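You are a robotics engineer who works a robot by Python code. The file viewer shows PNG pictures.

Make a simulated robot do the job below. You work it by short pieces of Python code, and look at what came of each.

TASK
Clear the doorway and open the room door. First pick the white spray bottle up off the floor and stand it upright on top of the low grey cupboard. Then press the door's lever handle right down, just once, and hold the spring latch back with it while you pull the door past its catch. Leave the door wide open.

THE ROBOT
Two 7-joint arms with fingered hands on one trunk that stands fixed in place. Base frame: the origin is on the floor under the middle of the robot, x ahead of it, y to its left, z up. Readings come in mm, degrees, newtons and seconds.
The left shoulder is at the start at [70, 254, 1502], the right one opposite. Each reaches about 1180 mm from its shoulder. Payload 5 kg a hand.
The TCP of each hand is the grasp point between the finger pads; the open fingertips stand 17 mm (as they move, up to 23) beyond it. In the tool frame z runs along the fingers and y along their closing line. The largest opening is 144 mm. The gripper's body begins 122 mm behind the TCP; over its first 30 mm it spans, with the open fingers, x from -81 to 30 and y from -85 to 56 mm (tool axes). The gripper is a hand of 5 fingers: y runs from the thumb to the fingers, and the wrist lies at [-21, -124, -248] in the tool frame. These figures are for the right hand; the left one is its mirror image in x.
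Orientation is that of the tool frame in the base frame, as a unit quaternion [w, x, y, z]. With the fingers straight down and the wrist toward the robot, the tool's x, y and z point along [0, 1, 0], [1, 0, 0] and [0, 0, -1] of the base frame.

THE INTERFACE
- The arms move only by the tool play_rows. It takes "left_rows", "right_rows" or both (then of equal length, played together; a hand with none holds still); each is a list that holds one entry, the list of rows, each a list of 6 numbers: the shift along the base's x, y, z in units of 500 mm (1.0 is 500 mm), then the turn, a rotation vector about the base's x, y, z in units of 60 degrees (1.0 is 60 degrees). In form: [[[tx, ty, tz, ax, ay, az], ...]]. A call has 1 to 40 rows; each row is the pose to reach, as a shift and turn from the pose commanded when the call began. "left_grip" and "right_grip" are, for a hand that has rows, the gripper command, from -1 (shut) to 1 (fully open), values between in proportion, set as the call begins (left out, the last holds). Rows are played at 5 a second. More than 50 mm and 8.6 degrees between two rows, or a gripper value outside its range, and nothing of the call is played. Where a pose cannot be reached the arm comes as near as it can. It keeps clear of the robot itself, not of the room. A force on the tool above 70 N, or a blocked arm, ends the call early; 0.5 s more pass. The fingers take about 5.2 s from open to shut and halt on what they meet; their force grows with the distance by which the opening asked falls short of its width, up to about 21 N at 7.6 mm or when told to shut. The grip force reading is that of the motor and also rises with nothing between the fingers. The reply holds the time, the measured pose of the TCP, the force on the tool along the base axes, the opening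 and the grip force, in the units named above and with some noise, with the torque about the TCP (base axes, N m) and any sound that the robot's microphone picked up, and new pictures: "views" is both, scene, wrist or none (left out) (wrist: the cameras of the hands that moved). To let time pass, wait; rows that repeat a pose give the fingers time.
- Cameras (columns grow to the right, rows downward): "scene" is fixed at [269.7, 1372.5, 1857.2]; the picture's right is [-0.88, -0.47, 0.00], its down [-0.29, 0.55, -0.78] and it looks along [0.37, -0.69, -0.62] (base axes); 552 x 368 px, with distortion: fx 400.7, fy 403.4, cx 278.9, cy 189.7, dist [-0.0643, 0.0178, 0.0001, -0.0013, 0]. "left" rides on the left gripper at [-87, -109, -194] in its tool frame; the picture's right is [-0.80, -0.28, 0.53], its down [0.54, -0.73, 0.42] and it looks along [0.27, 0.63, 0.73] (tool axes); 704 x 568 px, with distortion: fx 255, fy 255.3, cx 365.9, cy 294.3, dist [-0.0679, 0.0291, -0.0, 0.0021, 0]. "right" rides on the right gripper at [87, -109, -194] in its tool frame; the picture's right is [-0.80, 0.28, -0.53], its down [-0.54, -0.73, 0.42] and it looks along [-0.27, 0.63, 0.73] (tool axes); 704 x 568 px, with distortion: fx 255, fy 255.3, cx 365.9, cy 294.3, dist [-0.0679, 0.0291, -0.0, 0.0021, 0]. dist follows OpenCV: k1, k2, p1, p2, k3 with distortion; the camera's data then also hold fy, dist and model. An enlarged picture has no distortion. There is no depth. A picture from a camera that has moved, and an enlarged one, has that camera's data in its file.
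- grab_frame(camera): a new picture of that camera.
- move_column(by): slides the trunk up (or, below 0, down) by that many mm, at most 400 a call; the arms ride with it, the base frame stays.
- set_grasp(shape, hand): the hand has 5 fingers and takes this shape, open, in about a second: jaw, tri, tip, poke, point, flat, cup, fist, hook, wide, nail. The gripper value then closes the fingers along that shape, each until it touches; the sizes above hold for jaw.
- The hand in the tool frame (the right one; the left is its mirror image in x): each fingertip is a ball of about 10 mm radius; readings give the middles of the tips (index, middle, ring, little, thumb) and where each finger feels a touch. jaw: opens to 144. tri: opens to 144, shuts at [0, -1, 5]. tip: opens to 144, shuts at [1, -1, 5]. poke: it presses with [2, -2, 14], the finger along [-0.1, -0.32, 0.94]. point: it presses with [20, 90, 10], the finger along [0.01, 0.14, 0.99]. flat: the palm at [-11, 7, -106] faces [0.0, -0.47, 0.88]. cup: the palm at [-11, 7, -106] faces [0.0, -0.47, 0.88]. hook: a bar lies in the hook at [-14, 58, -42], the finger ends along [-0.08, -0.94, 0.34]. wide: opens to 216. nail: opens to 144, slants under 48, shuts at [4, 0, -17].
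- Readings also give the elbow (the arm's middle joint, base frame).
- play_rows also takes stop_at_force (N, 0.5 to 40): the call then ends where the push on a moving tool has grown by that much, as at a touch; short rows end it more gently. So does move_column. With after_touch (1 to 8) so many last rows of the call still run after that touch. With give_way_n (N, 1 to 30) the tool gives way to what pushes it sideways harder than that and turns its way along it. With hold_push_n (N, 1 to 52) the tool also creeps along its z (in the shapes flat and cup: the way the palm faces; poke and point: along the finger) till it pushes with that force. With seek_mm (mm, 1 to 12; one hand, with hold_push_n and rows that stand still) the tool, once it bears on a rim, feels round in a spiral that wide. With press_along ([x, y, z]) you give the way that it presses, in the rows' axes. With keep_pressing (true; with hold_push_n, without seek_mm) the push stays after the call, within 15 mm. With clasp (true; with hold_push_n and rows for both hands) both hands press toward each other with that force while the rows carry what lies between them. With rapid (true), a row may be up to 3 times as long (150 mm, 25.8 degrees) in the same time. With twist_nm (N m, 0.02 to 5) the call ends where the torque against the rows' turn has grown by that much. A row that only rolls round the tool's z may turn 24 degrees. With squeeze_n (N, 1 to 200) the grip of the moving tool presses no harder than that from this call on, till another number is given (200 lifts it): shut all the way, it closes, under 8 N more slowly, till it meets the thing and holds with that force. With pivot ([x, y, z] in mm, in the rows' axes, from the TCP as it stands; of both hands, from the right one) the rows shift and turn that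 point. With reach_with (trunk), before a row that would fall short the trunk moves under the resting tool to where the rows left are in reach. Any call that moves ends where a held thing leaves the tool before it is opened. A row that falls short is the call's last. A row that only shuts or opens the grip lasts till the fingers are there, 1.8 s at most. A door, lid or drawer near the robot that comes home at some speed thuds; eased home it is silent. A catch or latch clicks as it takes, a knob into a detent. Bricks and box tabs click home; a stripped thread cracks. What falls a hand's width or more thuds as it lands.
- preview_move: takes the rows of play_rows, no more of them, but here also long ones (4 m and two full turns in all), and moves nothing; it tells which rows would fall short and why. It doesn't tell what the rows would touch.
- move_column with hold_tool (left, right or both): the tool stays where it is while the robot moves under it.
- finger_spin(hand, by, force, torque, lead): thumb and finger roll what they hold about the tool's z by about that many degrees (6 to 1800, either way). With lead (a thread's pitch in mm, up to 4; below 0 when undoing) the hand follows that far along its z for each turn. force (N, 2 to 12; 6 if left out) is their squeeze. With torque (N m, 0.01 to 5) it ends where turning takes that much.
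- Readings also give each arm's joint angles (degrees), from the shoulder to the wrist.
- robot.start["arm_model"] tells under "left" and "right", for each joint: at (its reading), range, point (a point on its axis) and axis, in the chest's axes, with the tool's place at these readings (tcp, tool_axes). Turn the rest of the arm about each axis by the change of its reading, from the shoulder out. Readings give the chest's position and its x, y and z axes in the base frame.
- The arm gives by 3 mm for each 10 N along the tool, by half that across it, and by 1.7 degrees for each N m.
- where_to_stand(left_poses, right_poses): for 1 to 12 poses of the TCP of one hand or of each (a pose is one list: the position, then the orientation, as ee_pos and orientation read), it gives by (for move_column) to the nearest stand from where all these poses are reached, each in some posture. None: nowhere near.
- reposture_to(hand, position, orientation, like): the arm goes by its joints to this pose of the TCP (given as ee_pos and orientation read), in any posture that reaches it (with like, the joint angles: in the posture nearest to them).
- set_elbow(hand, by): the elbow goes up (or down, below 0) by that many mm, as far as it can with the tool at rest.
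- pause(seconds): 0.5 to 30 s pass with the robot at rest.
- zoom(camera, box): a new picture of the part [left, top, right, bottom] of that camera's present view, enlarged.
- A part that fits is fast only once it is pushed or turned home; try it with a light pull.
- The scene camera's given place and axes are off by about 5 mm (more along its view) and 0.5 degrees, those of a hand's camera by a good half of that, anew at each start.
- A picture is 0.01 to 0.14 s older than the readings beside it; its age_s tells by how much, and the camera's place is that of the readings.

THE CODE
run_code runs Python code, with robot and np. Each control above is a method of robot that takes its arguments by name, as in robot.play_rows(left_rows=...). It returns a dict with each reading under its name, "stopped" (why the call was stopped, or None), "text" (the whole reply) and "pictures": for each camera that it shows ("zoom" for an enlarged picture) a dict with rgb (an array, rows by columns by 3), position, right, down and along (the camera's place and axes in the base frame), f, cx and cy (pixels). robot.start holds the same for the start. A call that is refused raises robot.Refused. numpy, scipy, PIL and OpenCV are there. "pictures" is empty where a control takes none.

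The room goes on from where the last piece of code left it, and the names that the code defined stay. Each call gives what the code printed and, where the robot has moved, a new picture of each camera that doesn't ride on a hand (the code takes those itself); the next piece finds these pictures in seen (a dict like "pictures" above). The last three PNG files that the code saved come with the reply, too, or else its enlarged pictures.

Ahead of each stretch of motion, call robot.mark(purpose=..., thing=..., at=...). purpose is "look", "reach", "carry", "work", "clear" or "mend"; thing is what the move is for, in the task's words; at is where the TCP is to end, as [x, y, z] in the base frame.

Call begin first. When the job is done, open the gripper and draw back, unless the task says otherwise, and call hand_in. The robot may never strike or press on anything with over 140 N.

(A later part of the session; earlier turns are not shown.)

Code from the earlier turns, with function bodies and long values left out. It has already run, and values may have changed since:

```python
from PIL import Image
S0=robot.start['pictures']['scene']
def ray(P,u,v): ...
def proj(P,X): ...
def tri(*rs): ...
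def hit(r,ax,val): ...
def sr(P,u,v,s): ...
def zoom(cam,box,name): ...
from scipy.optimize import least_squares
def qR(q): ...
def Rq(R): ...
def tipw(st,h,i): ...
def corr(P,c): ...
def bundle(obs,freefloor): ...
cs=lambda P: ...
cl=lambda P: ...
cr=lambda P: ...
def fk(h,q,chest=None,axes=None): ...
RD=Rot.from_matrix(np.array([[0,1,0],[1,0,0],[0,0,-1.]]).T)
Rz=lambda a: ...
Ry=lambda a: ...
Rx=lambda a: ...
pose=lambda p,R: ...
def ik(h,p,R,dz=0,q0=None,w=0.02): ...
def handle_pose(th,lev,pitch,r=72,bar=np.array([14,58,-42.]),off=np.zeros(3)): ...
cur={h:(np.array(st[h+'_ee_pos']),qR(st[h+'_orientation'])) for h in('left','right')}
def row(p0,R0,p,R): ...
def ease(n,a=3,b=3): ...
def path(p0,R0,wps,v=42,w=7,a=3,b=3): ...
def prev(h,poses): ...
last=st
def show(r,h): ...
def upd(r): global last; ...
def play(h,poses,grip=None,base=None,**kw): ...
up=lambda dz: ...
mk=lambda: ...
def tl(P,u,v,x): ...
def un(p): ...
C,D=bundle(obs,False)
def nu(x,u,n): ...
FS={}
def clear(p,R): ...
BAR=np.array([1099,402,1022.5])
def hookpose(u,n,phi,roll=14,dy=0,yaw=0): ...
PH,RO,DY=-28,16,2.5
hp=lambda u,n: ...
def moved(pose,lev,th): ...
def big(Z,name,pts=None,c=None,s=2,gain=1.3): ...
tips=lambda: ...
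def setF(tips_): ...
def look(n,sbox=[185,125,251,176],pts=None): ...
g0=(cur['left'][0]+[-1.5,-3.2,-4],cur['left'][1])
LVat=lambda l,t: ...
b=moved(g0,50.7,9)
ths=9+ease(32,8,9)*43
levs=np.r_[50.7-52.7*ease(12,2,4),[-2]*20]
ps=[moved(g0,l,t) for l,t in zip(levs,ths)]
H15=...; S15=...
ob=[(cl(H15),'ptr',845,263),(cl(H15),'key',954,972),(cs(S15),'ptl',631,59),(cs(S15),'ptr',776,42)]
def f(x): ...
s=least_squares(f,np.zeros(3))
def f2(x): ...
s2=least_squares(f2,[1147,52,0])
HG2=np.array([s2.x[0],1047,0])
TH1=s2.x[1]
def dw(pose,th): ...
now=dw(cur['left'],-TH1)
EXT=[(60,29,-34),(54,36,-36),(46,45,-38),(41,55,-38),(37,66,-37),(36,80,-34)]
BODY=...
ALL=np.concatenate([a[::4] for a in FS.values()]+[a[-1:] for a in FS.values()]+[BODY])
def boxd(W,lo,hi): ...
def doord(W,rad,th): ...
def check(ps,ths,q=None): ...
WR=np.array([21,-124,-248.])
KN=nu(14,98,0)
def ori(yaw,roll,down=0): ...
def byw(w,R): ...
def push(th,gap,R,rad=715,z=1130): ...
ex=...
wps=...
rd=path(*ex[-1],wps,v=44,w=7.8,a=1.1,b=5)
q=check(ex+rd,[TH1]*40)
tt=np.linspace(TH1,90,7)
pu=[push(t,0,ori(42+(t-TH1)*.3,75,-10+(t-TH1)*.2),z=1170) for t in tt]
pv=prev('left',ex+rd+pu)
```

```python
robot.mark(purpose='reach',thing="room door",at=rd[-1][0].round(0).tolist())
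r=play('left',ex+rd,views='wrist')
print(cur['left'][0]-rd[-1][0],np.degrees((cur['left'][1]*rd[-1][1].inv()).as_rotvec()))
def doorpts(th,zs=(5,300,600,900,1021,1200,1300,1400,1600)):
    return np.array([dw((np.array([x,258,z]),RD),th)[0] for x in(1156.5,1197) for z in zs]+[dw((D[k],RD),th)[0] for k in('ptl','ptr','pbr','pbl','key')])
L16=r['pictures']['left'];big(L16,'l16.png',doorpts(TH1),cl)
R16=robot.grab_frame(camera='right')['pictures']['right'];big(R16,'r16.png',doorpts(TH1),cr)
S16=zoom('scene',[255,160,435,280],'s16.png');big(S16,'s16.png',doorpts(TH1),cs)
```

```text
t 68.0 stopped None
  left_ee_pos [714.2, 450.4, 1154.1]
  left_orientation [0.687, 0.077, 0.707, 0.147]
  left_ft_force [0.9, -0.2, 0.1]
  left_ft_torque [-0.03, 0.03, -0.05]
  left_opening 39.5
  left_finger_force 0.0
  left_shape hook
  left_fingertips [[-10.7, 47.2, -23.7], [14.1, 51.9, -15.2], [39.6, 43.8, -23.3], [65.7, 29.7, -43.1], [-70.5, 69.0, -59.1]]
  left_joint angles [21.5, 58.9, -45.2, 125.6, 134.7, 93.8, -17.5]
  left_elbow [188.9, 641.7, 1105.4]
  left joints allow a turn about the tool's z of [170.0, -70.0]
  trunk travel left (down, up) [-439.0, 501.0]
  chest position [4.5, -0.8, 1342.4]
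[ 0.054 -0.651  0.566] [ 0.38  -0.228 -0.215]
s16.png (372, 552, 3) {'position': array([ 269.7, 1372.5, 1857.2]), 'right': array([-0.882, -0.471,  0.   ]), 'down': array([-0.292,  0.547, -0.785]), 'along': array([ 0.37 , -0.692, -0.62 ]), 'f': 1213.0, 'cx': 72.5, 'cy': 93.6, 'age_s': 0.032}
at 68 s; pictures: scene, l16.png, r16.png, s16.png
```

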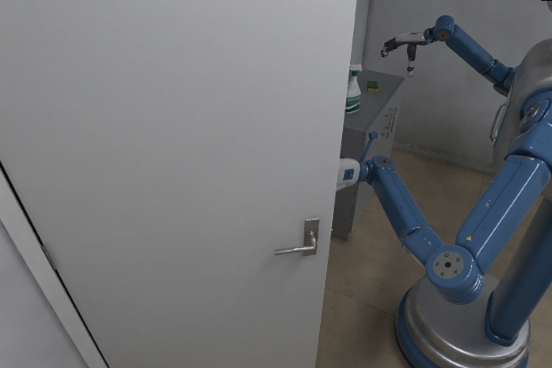

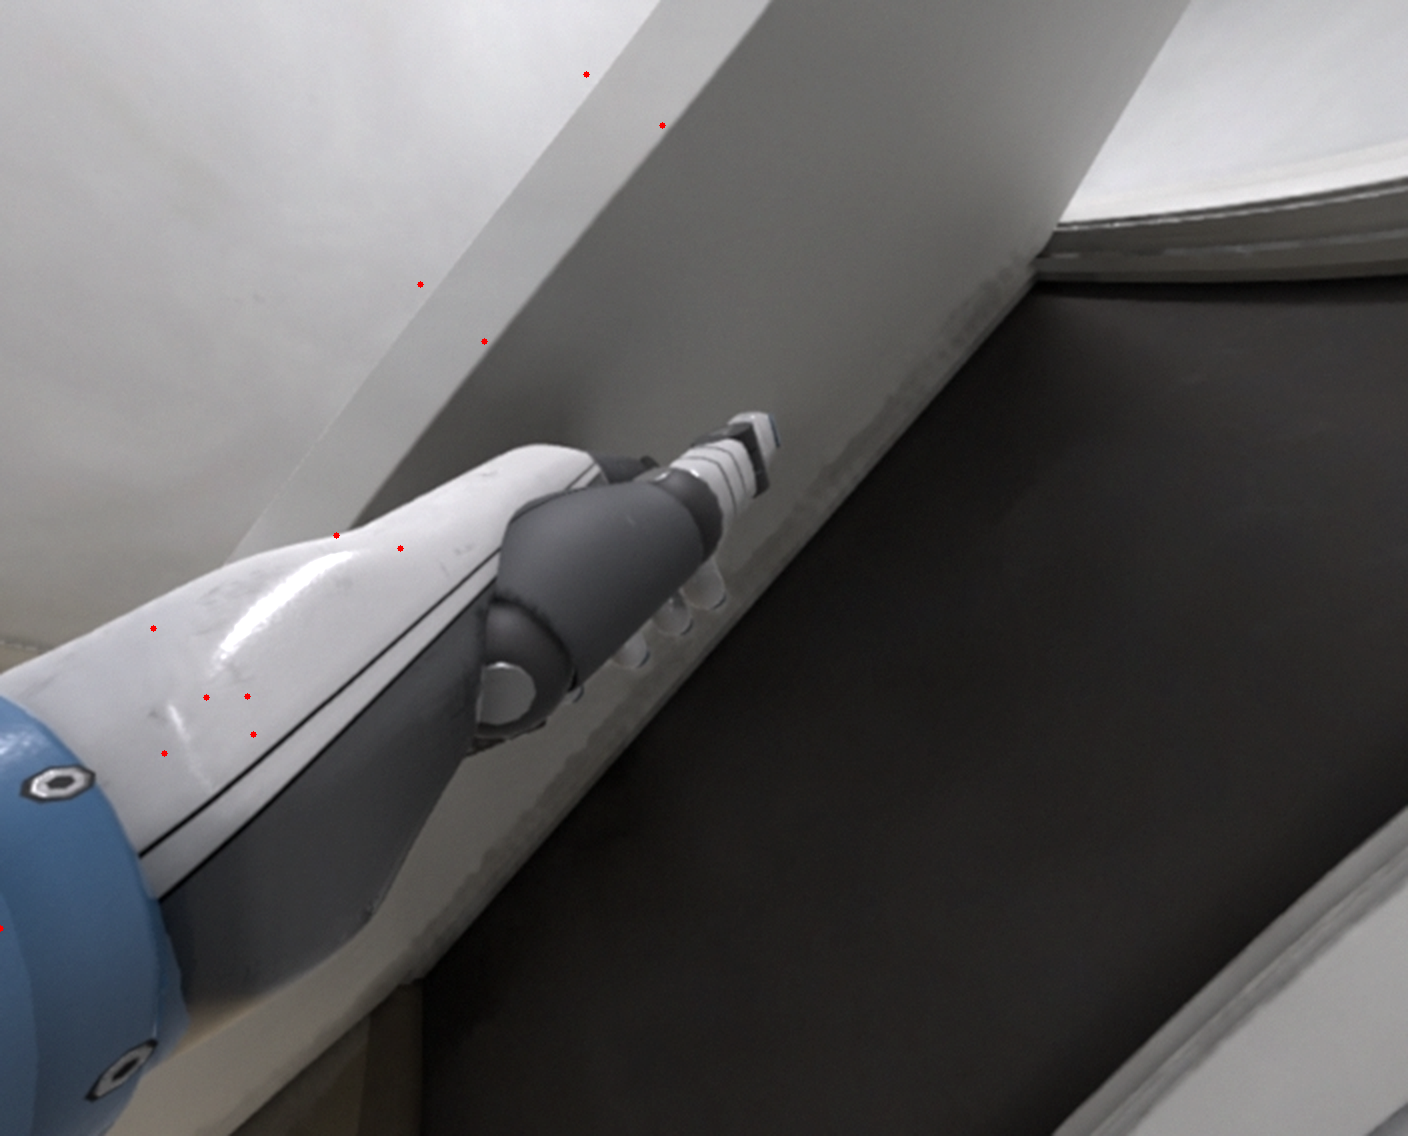

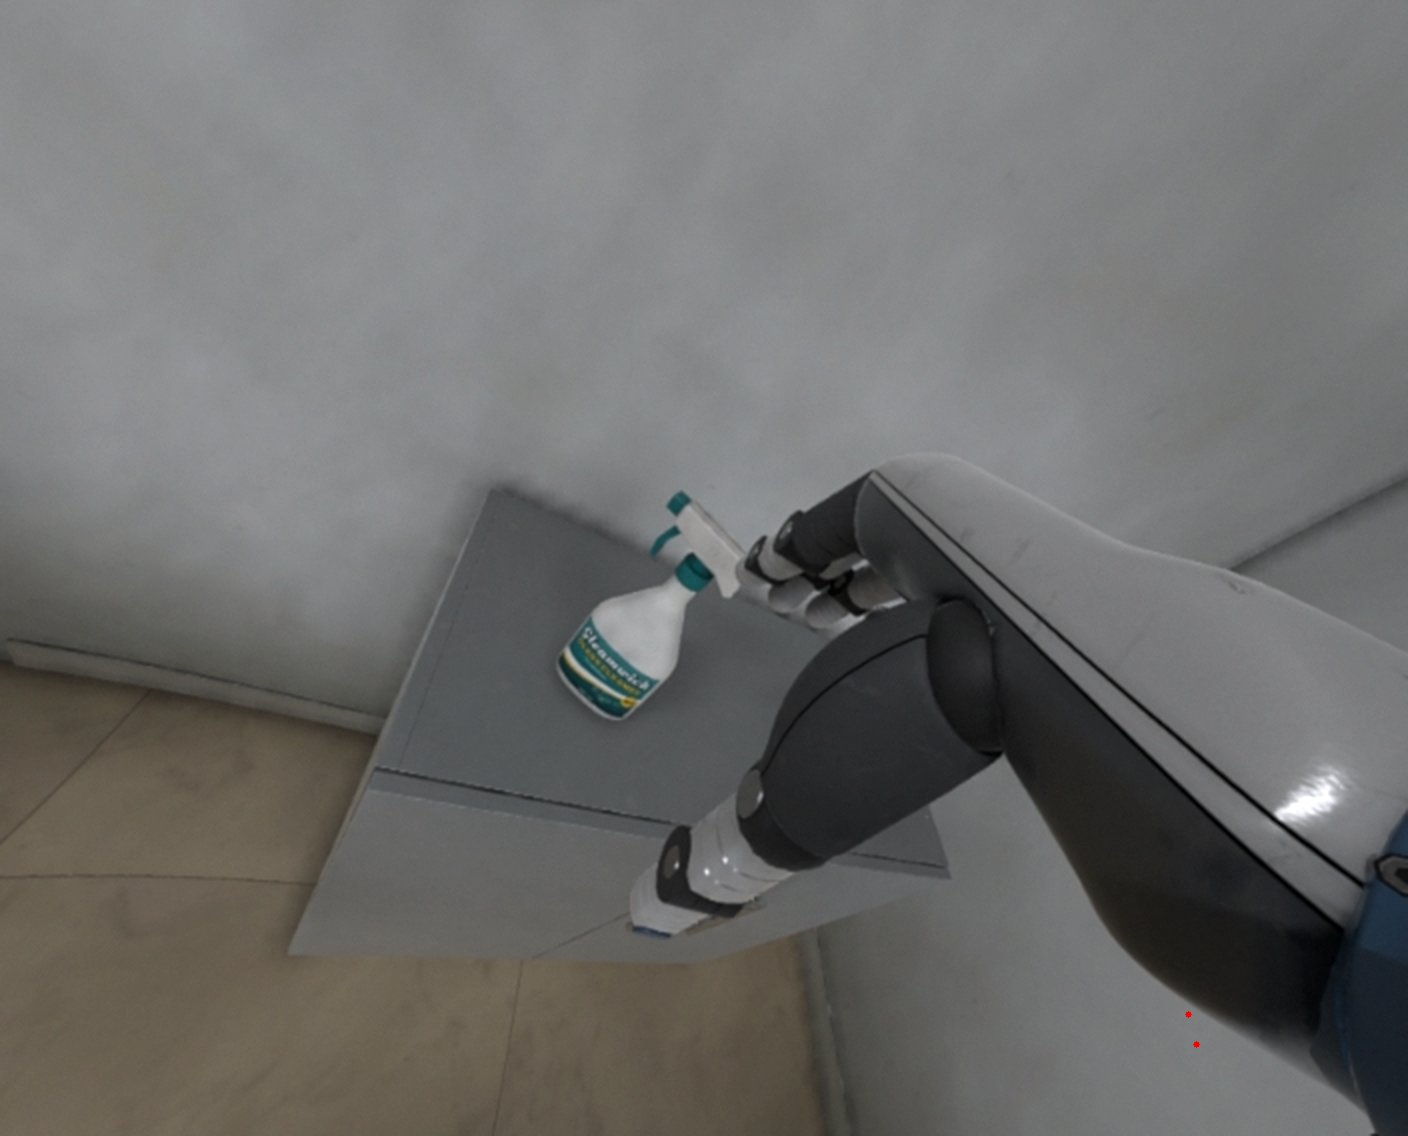

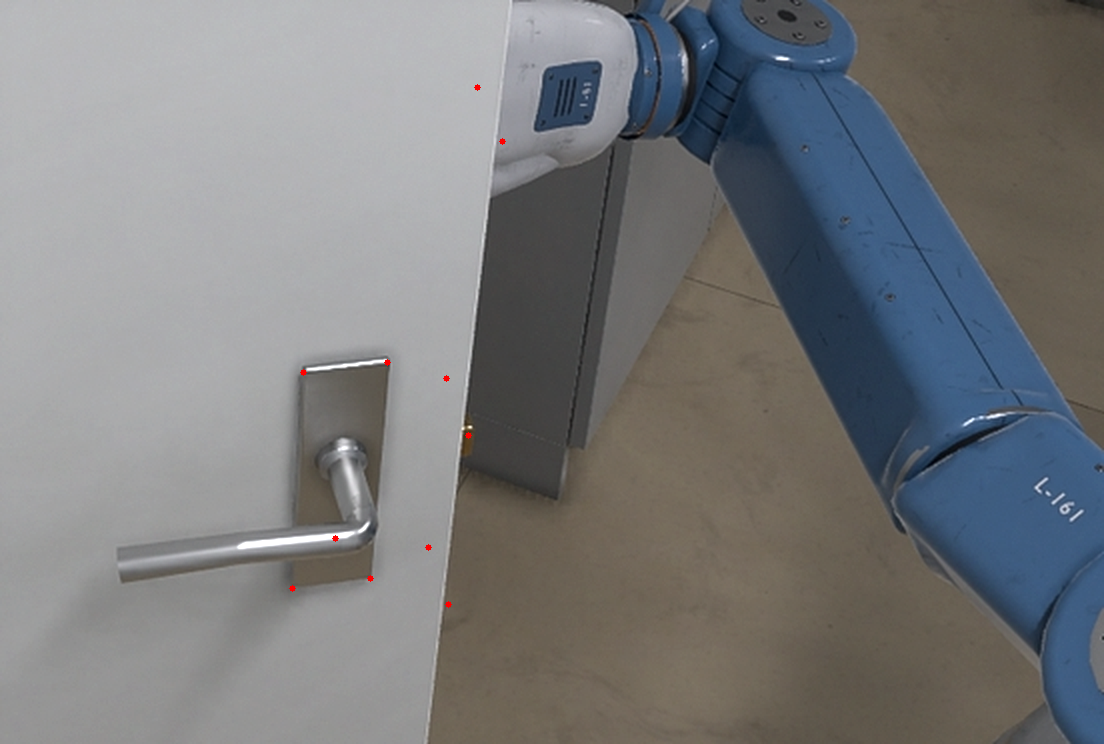

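```python
def pp(t): return push(t,0,ori(42+max(0,t-TH1)*.3,75,-10+max(0,t-TH1)*.2),z=1170)
t0=TH1-np.degrees(30/715)
ths=t0+ease(26,11,6)*(80-t0)
ps=[pp(t) for t in ths];ps2=[pp(t) for t in np.linspace(80,90,26)[1:]]
robot.mark(purpose='work',thing="room door",at=ps2[-1][0].round(0).tolist())
pv=prev('left',ps+ps2[4::5])
if 'every row is in reach' in pv['text']:
    r=play('left',ps,base=rd[-1])
    if r['stopped'] is None and np.linalg.norm(r['left_ft_force'])<12:
        r=play('left',ps2,base=ps[-1],stop_at_force=15,views='wrist')
        L17=r['pictures']['left'];big(L17,'l17.png',doorpts(90),cl)
```

```text
every row is in reach
left fingertips at the last pose, as now bent (base frame): [[490.0, 955.0, 1179.0], [491.0, 966.0, 1155.0], [481.0, 961.0, 1129.0], [461.0, 947.0, 1103.0], [461.0, 954.0, 1245.0]]
t 74.3 stopped None
  left_ee_pos [538.5, 793.3, 1154.2]
  left_orientation [0.652, 0.006, 0.739, 0.169]
  left_ft_force [0.0, 0.5, -0.4]
  left_ft_torque [0.01, 0.02, -0.01]
  left_opening 39.8
  left_finger_force 0.1
  left_shape hook
  left_fingertips [[-10.7, 47.2, -23.7], [14.1, 51.9, -15.2], [41.0, 45.4, -22.1], [65.7, 29.7, -43.1], [-70.5, 69.0, -59.1]]
  left_joint angles [3.9, 110.4, -55.9, 123.1, 155.8, 86.2, 39.8]
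  left_elbow [80.1, 701.1, 1478.9]
  left joints allow a turn about the tool's z of [260.0, -10.0]
  trunk travel left (down, up) [-439.0, 501.0]
  chest position [4.6, 1.7, 1341.5]
t 80.0 stopped None
  left_ee_pos [521.6, 917.8, 1155.8]
  left_orientation [0.638, -0.02, 0.749, 0.175]
  left_ft_force [0.1, 0.0, 0.0]
  left_ft_torque [0.0, 0.0, 0.01]
  left_opening 40.1
  left_finger_force 0.0
  left_shape hook
  left_fingertips [[-10.7, 47.2, -23.7], [15.1, 51.6, -14.1], [41.0, 45.4, -22.1], [65.7, 29.7, -43.1], [-70.5, 69.0, -59.1]]
  left_joint angles [3.4, 113.8, -59.9, 110.2, 157.2, 73.4, 49.6]
  left_elbow [78.6, 697.0, 1500.3]
  left joints allow a turn about the tool's z of [280.0, -10.0]
  trunk travel left (down, up) [-439.0, 501.0]
  chest position [4.3, 1.2, 1340.0]
at 80 s; pictures: scene, l17.png
```

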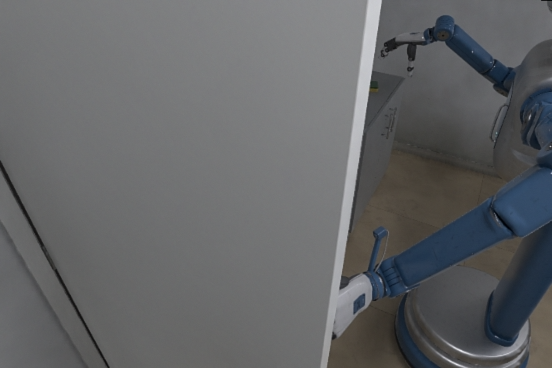

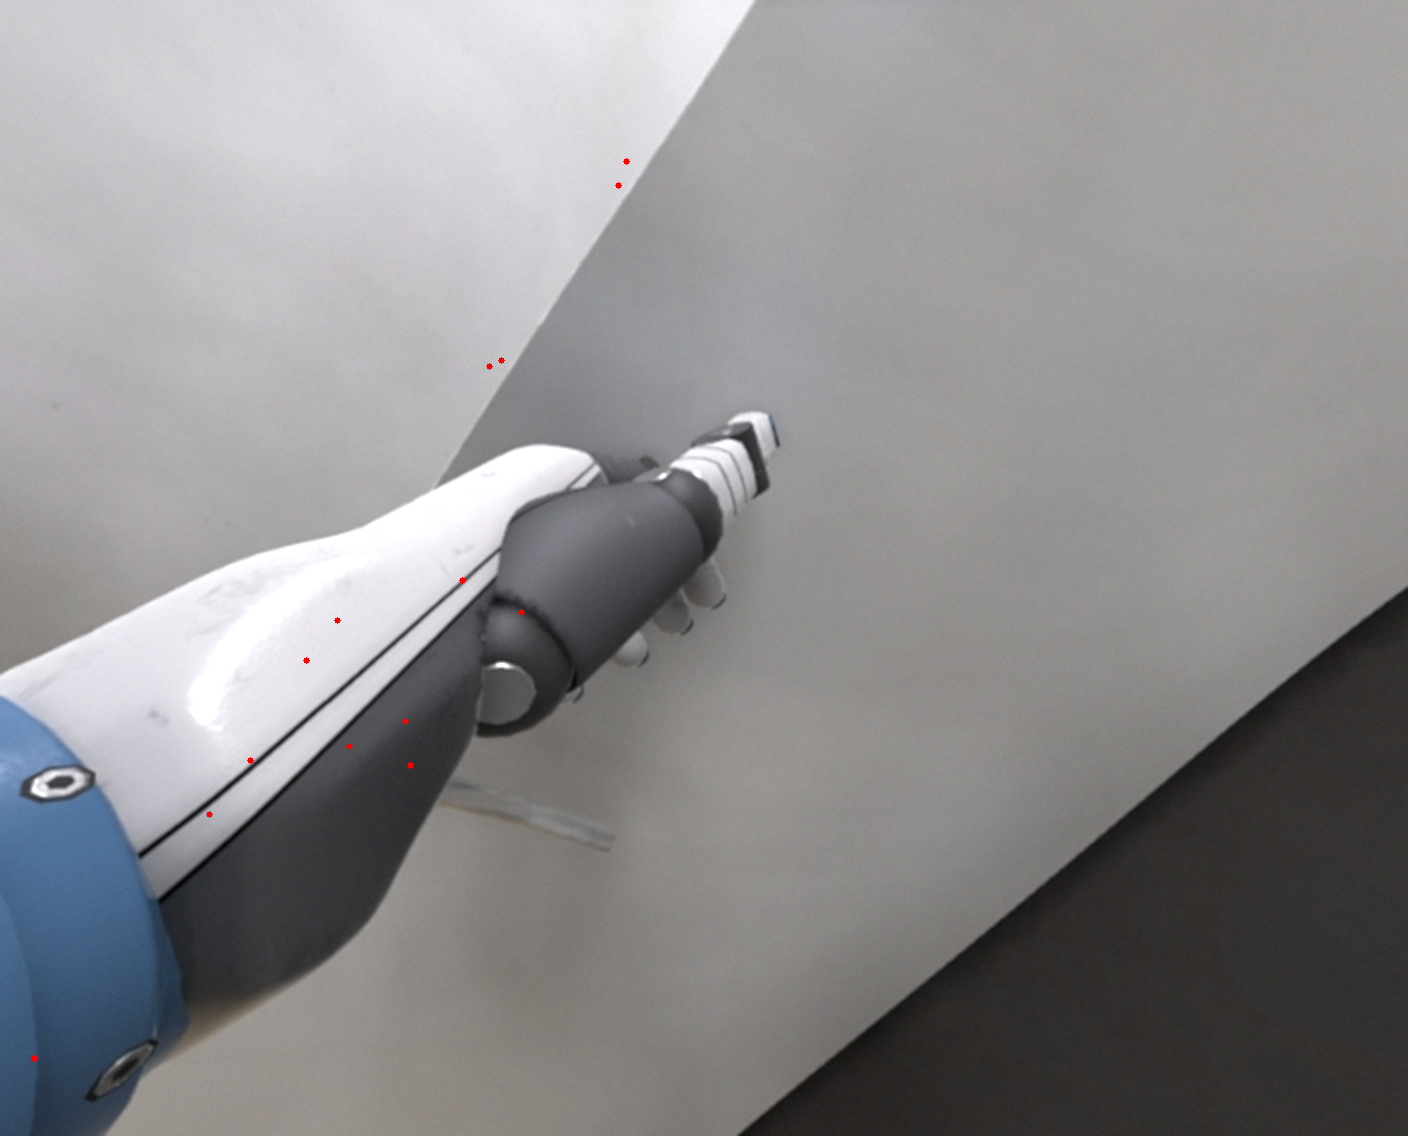

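```python
Re=ori(25,45,0)
end=byw([310,530,1060],Re)
ps=path(*cur['left'],[(cur['left'][0]+[0,-90,0],ori(47,68,-2)),end],v=42,a=3,b=4)
check(ps,[90]*40)
robot.mark(purpose='clear',thing="room door",at=end[0].round(0).tolist())
pv=prev('left',ps)
if 'every row is in reach' in pv['text']:
    r=play('left',ps,grip=1,views='both')
    L18=r['pictures']['left'];big(L18,'l18.png',doorpts(90),cl,s=1)
    big(r['pictures']['scene'],'s18.png',doorpts(90),cs)
    Z=zoom('right',[230,210,430,380],'b18.png')
```

```text
[ 522.  911. 1156.] [  3. 114. -59. 111. 157.  74.  48.] 0 elb [  79.  696. 1501.] wr [ 312.  729. 1137.] hand (6.0, 60.0) arm 228.0
[ 522.  892. 1156.] [  3. 114. -59. 113. 157.  75.  47.] 0 elb [  80.  694. 1507.] wr [ 308.  714. 1139.] hand (24.0, 63.0) arm 243.0
[ 522.  861. 1156.] [  2. 115. -59. 117. 156.  77.  45.] 0 elb [  81.  690. 1516.] wr [ 302.  690. 1143.] hand (53.0, 74.0) arm 268.0
[ 522.  823. 1156.] [  1. 117. -59. 121. 154.  79.  42.] 0 elb [  84.  686. 1525.] wr [ 293.  663. 1147.] hand (89.0, 92.0) arm 296.0
[ 524.  785. 1151.] [  0. 117. -58. 125. 152.  80.  38.] 0 elb [  88.  685. 1528.] wr [ 287.  638. 1146.] hand (123.0, 114.0) arm 322.0
[ 529.  748. 1141.] [ -1. 116. -57. 127. 149.  82.  34.] 0 elb [  93.  687. 1522.] wr [ 285.  614. 1140.] hand (156.0, 135.0) arm 341.0
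[ 536.  714. 1126.] [ -3. 115. -55. 129. 147.  83.  28.] 0 elb [  99.  692. 1508.] wr [ 285.  593. 1129.] hand (188.0, 154.0) arm 348.0
[ 545.  682. 1108.] [ -5. 112. -53. 130. 144.  84.  23.] 0 elb [ 104.  700. 1487.] wr [ 289.  574. 1115.] hand (217.0, 173.0) arm 346.0
[ 555.  652. 1086.] [ -7. 108. -50. 130. 142.  83.  16.] 0 elb [ 107.  708. 1459.] wr [ 294.  557. 1098.] hand (245.0, 192.0) arm 341.0
[ 565.  628. 1066.] [ -8. 105. -48. 129. 139.  82.  11.] 0 elb [ 106.  714. 1431.] wr [ 300.  544. 1082.] hand (269.0, 209.0) arm 337.0
[ 573.  611. 1051.] [ -9. 102. -46. 128. 137.  80.   7.] 0 elb [ 105.  718. 1409.] wr [ 305.  536. 1070.] hand (285.0, 222.0) arm 335.0
[ 577.  601. 1041.] [ -9. 100. -45. 128. 136.  79.   4.] 0 elb [ 103.  720. 1395.] wr [ 308.  531. 1062.] hand (295.0, 229.0) arm 334.0
[ 579.  598. 1038.] [ -9. 100. -45. 128. 136.  79.   3.] 0 elb [ 103.  720. 1390.] wr [ 310.  530. 1060.] hand (298.0, 232.0) arm 334.0
every row is in reach
left fingertips at the last pose, as now bent (base frame): [[576.0, 630.0, 1081.0], [578.0, 650.0, 1062.0], [561.0, 661.0, 1043.0], [529.0, 667.0, 1026.0], [568.0, 611.0, 1151.0]]
t 82.8 stopped None
  left_ee_pos [580.0, 598.1, 1036.7]
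  left_orientation [0.511, 0.297, 0.79, 0.163]
  left_ft_force [0.3, 0.5, -0.5]
  left_ft_torque [-0.04, -0.05, 0.01]
  left_opening 39.9
  left_finger_force 0.1
  left_shape hook
  left_fingertips [[-10.7, 47.2, -23.7], [13.9, 51.8, -15.5], [41.0, 45.4, -22.1], [65.7, 29.7, -43.1], [-70.5, 69.0, -59.1]]
  left_joint angles [-8.6, 99.2, -45.7, 127.8, 135.6, 79.4, 3.5]
  left_elbow [98.2, 720.7, 1387.3]
  left joints allow a turn about the tool's z of [360.0, -30.0]
  trunk travel left (down, up) [-439.0, 501.0]
  chest position [4.7, -0.5, 1342.4]
b18.png (570, 704, 3) {'position': array([ 533.3, -394.4, 1286. ]), 'right': array([-0.078, -0.806,  0.587]), 'down': array([-0.715, -0.366, -0.596]), 'along': array([ 0.695, -0.466, -0.547]), 'f': 833.6, 'cx': 474.5, 'cy': 282.3, 'age_s': 0.04}
at 83 s; pictures: scene, l18.png, s18.png, b18.png
```

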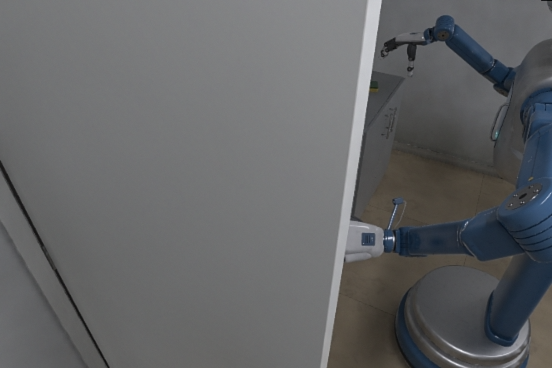

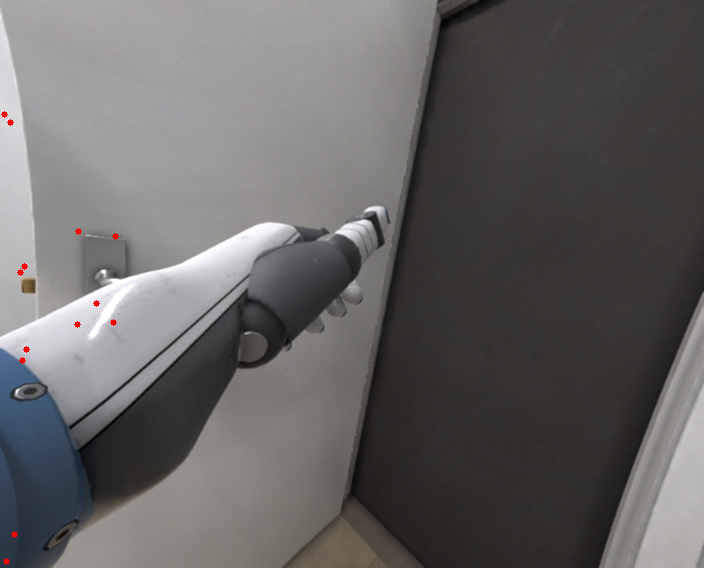

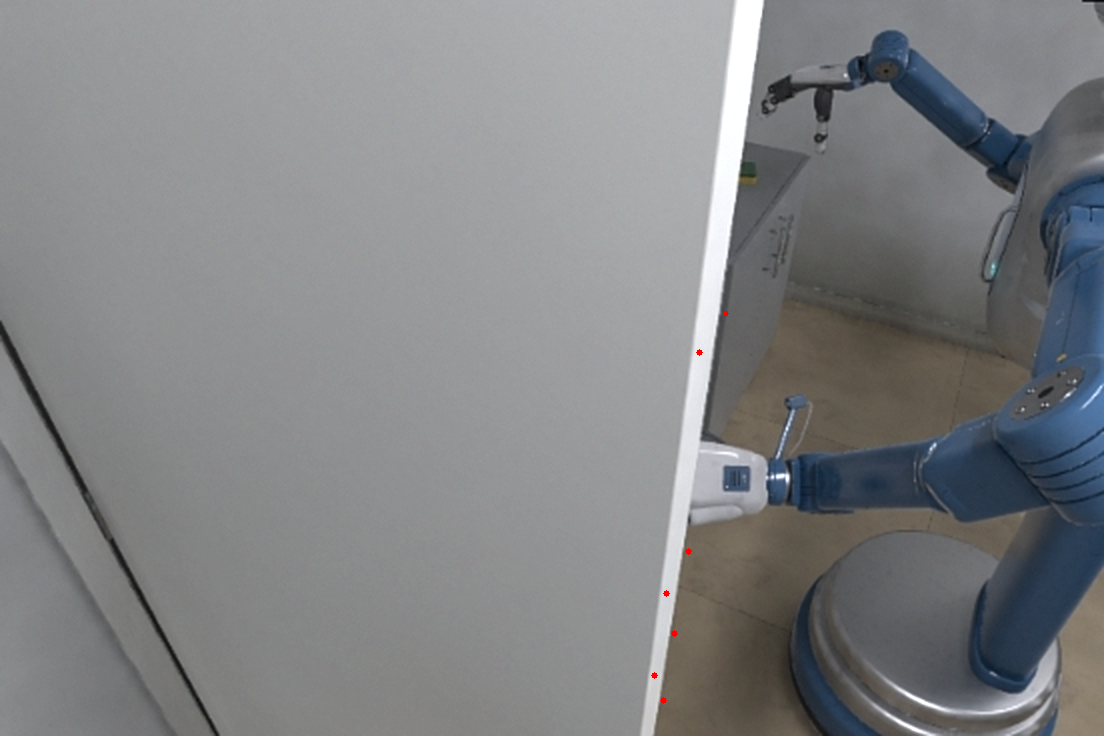

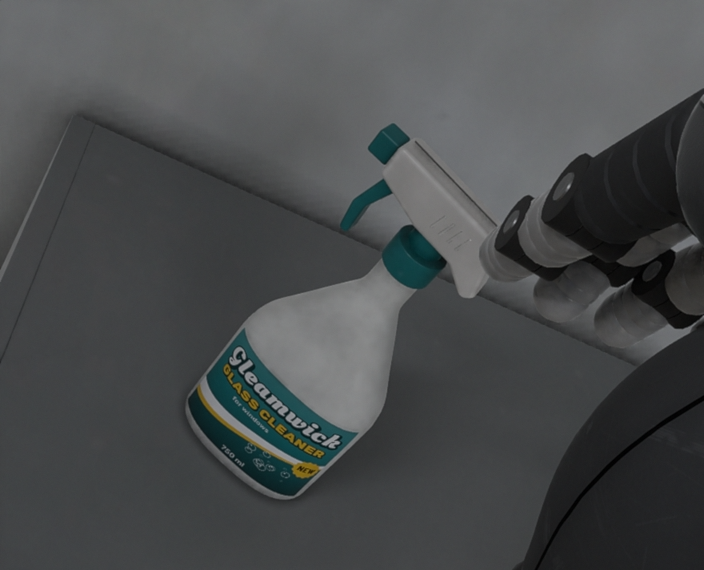

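Request:
hand_in()

```text
Handed in.
```

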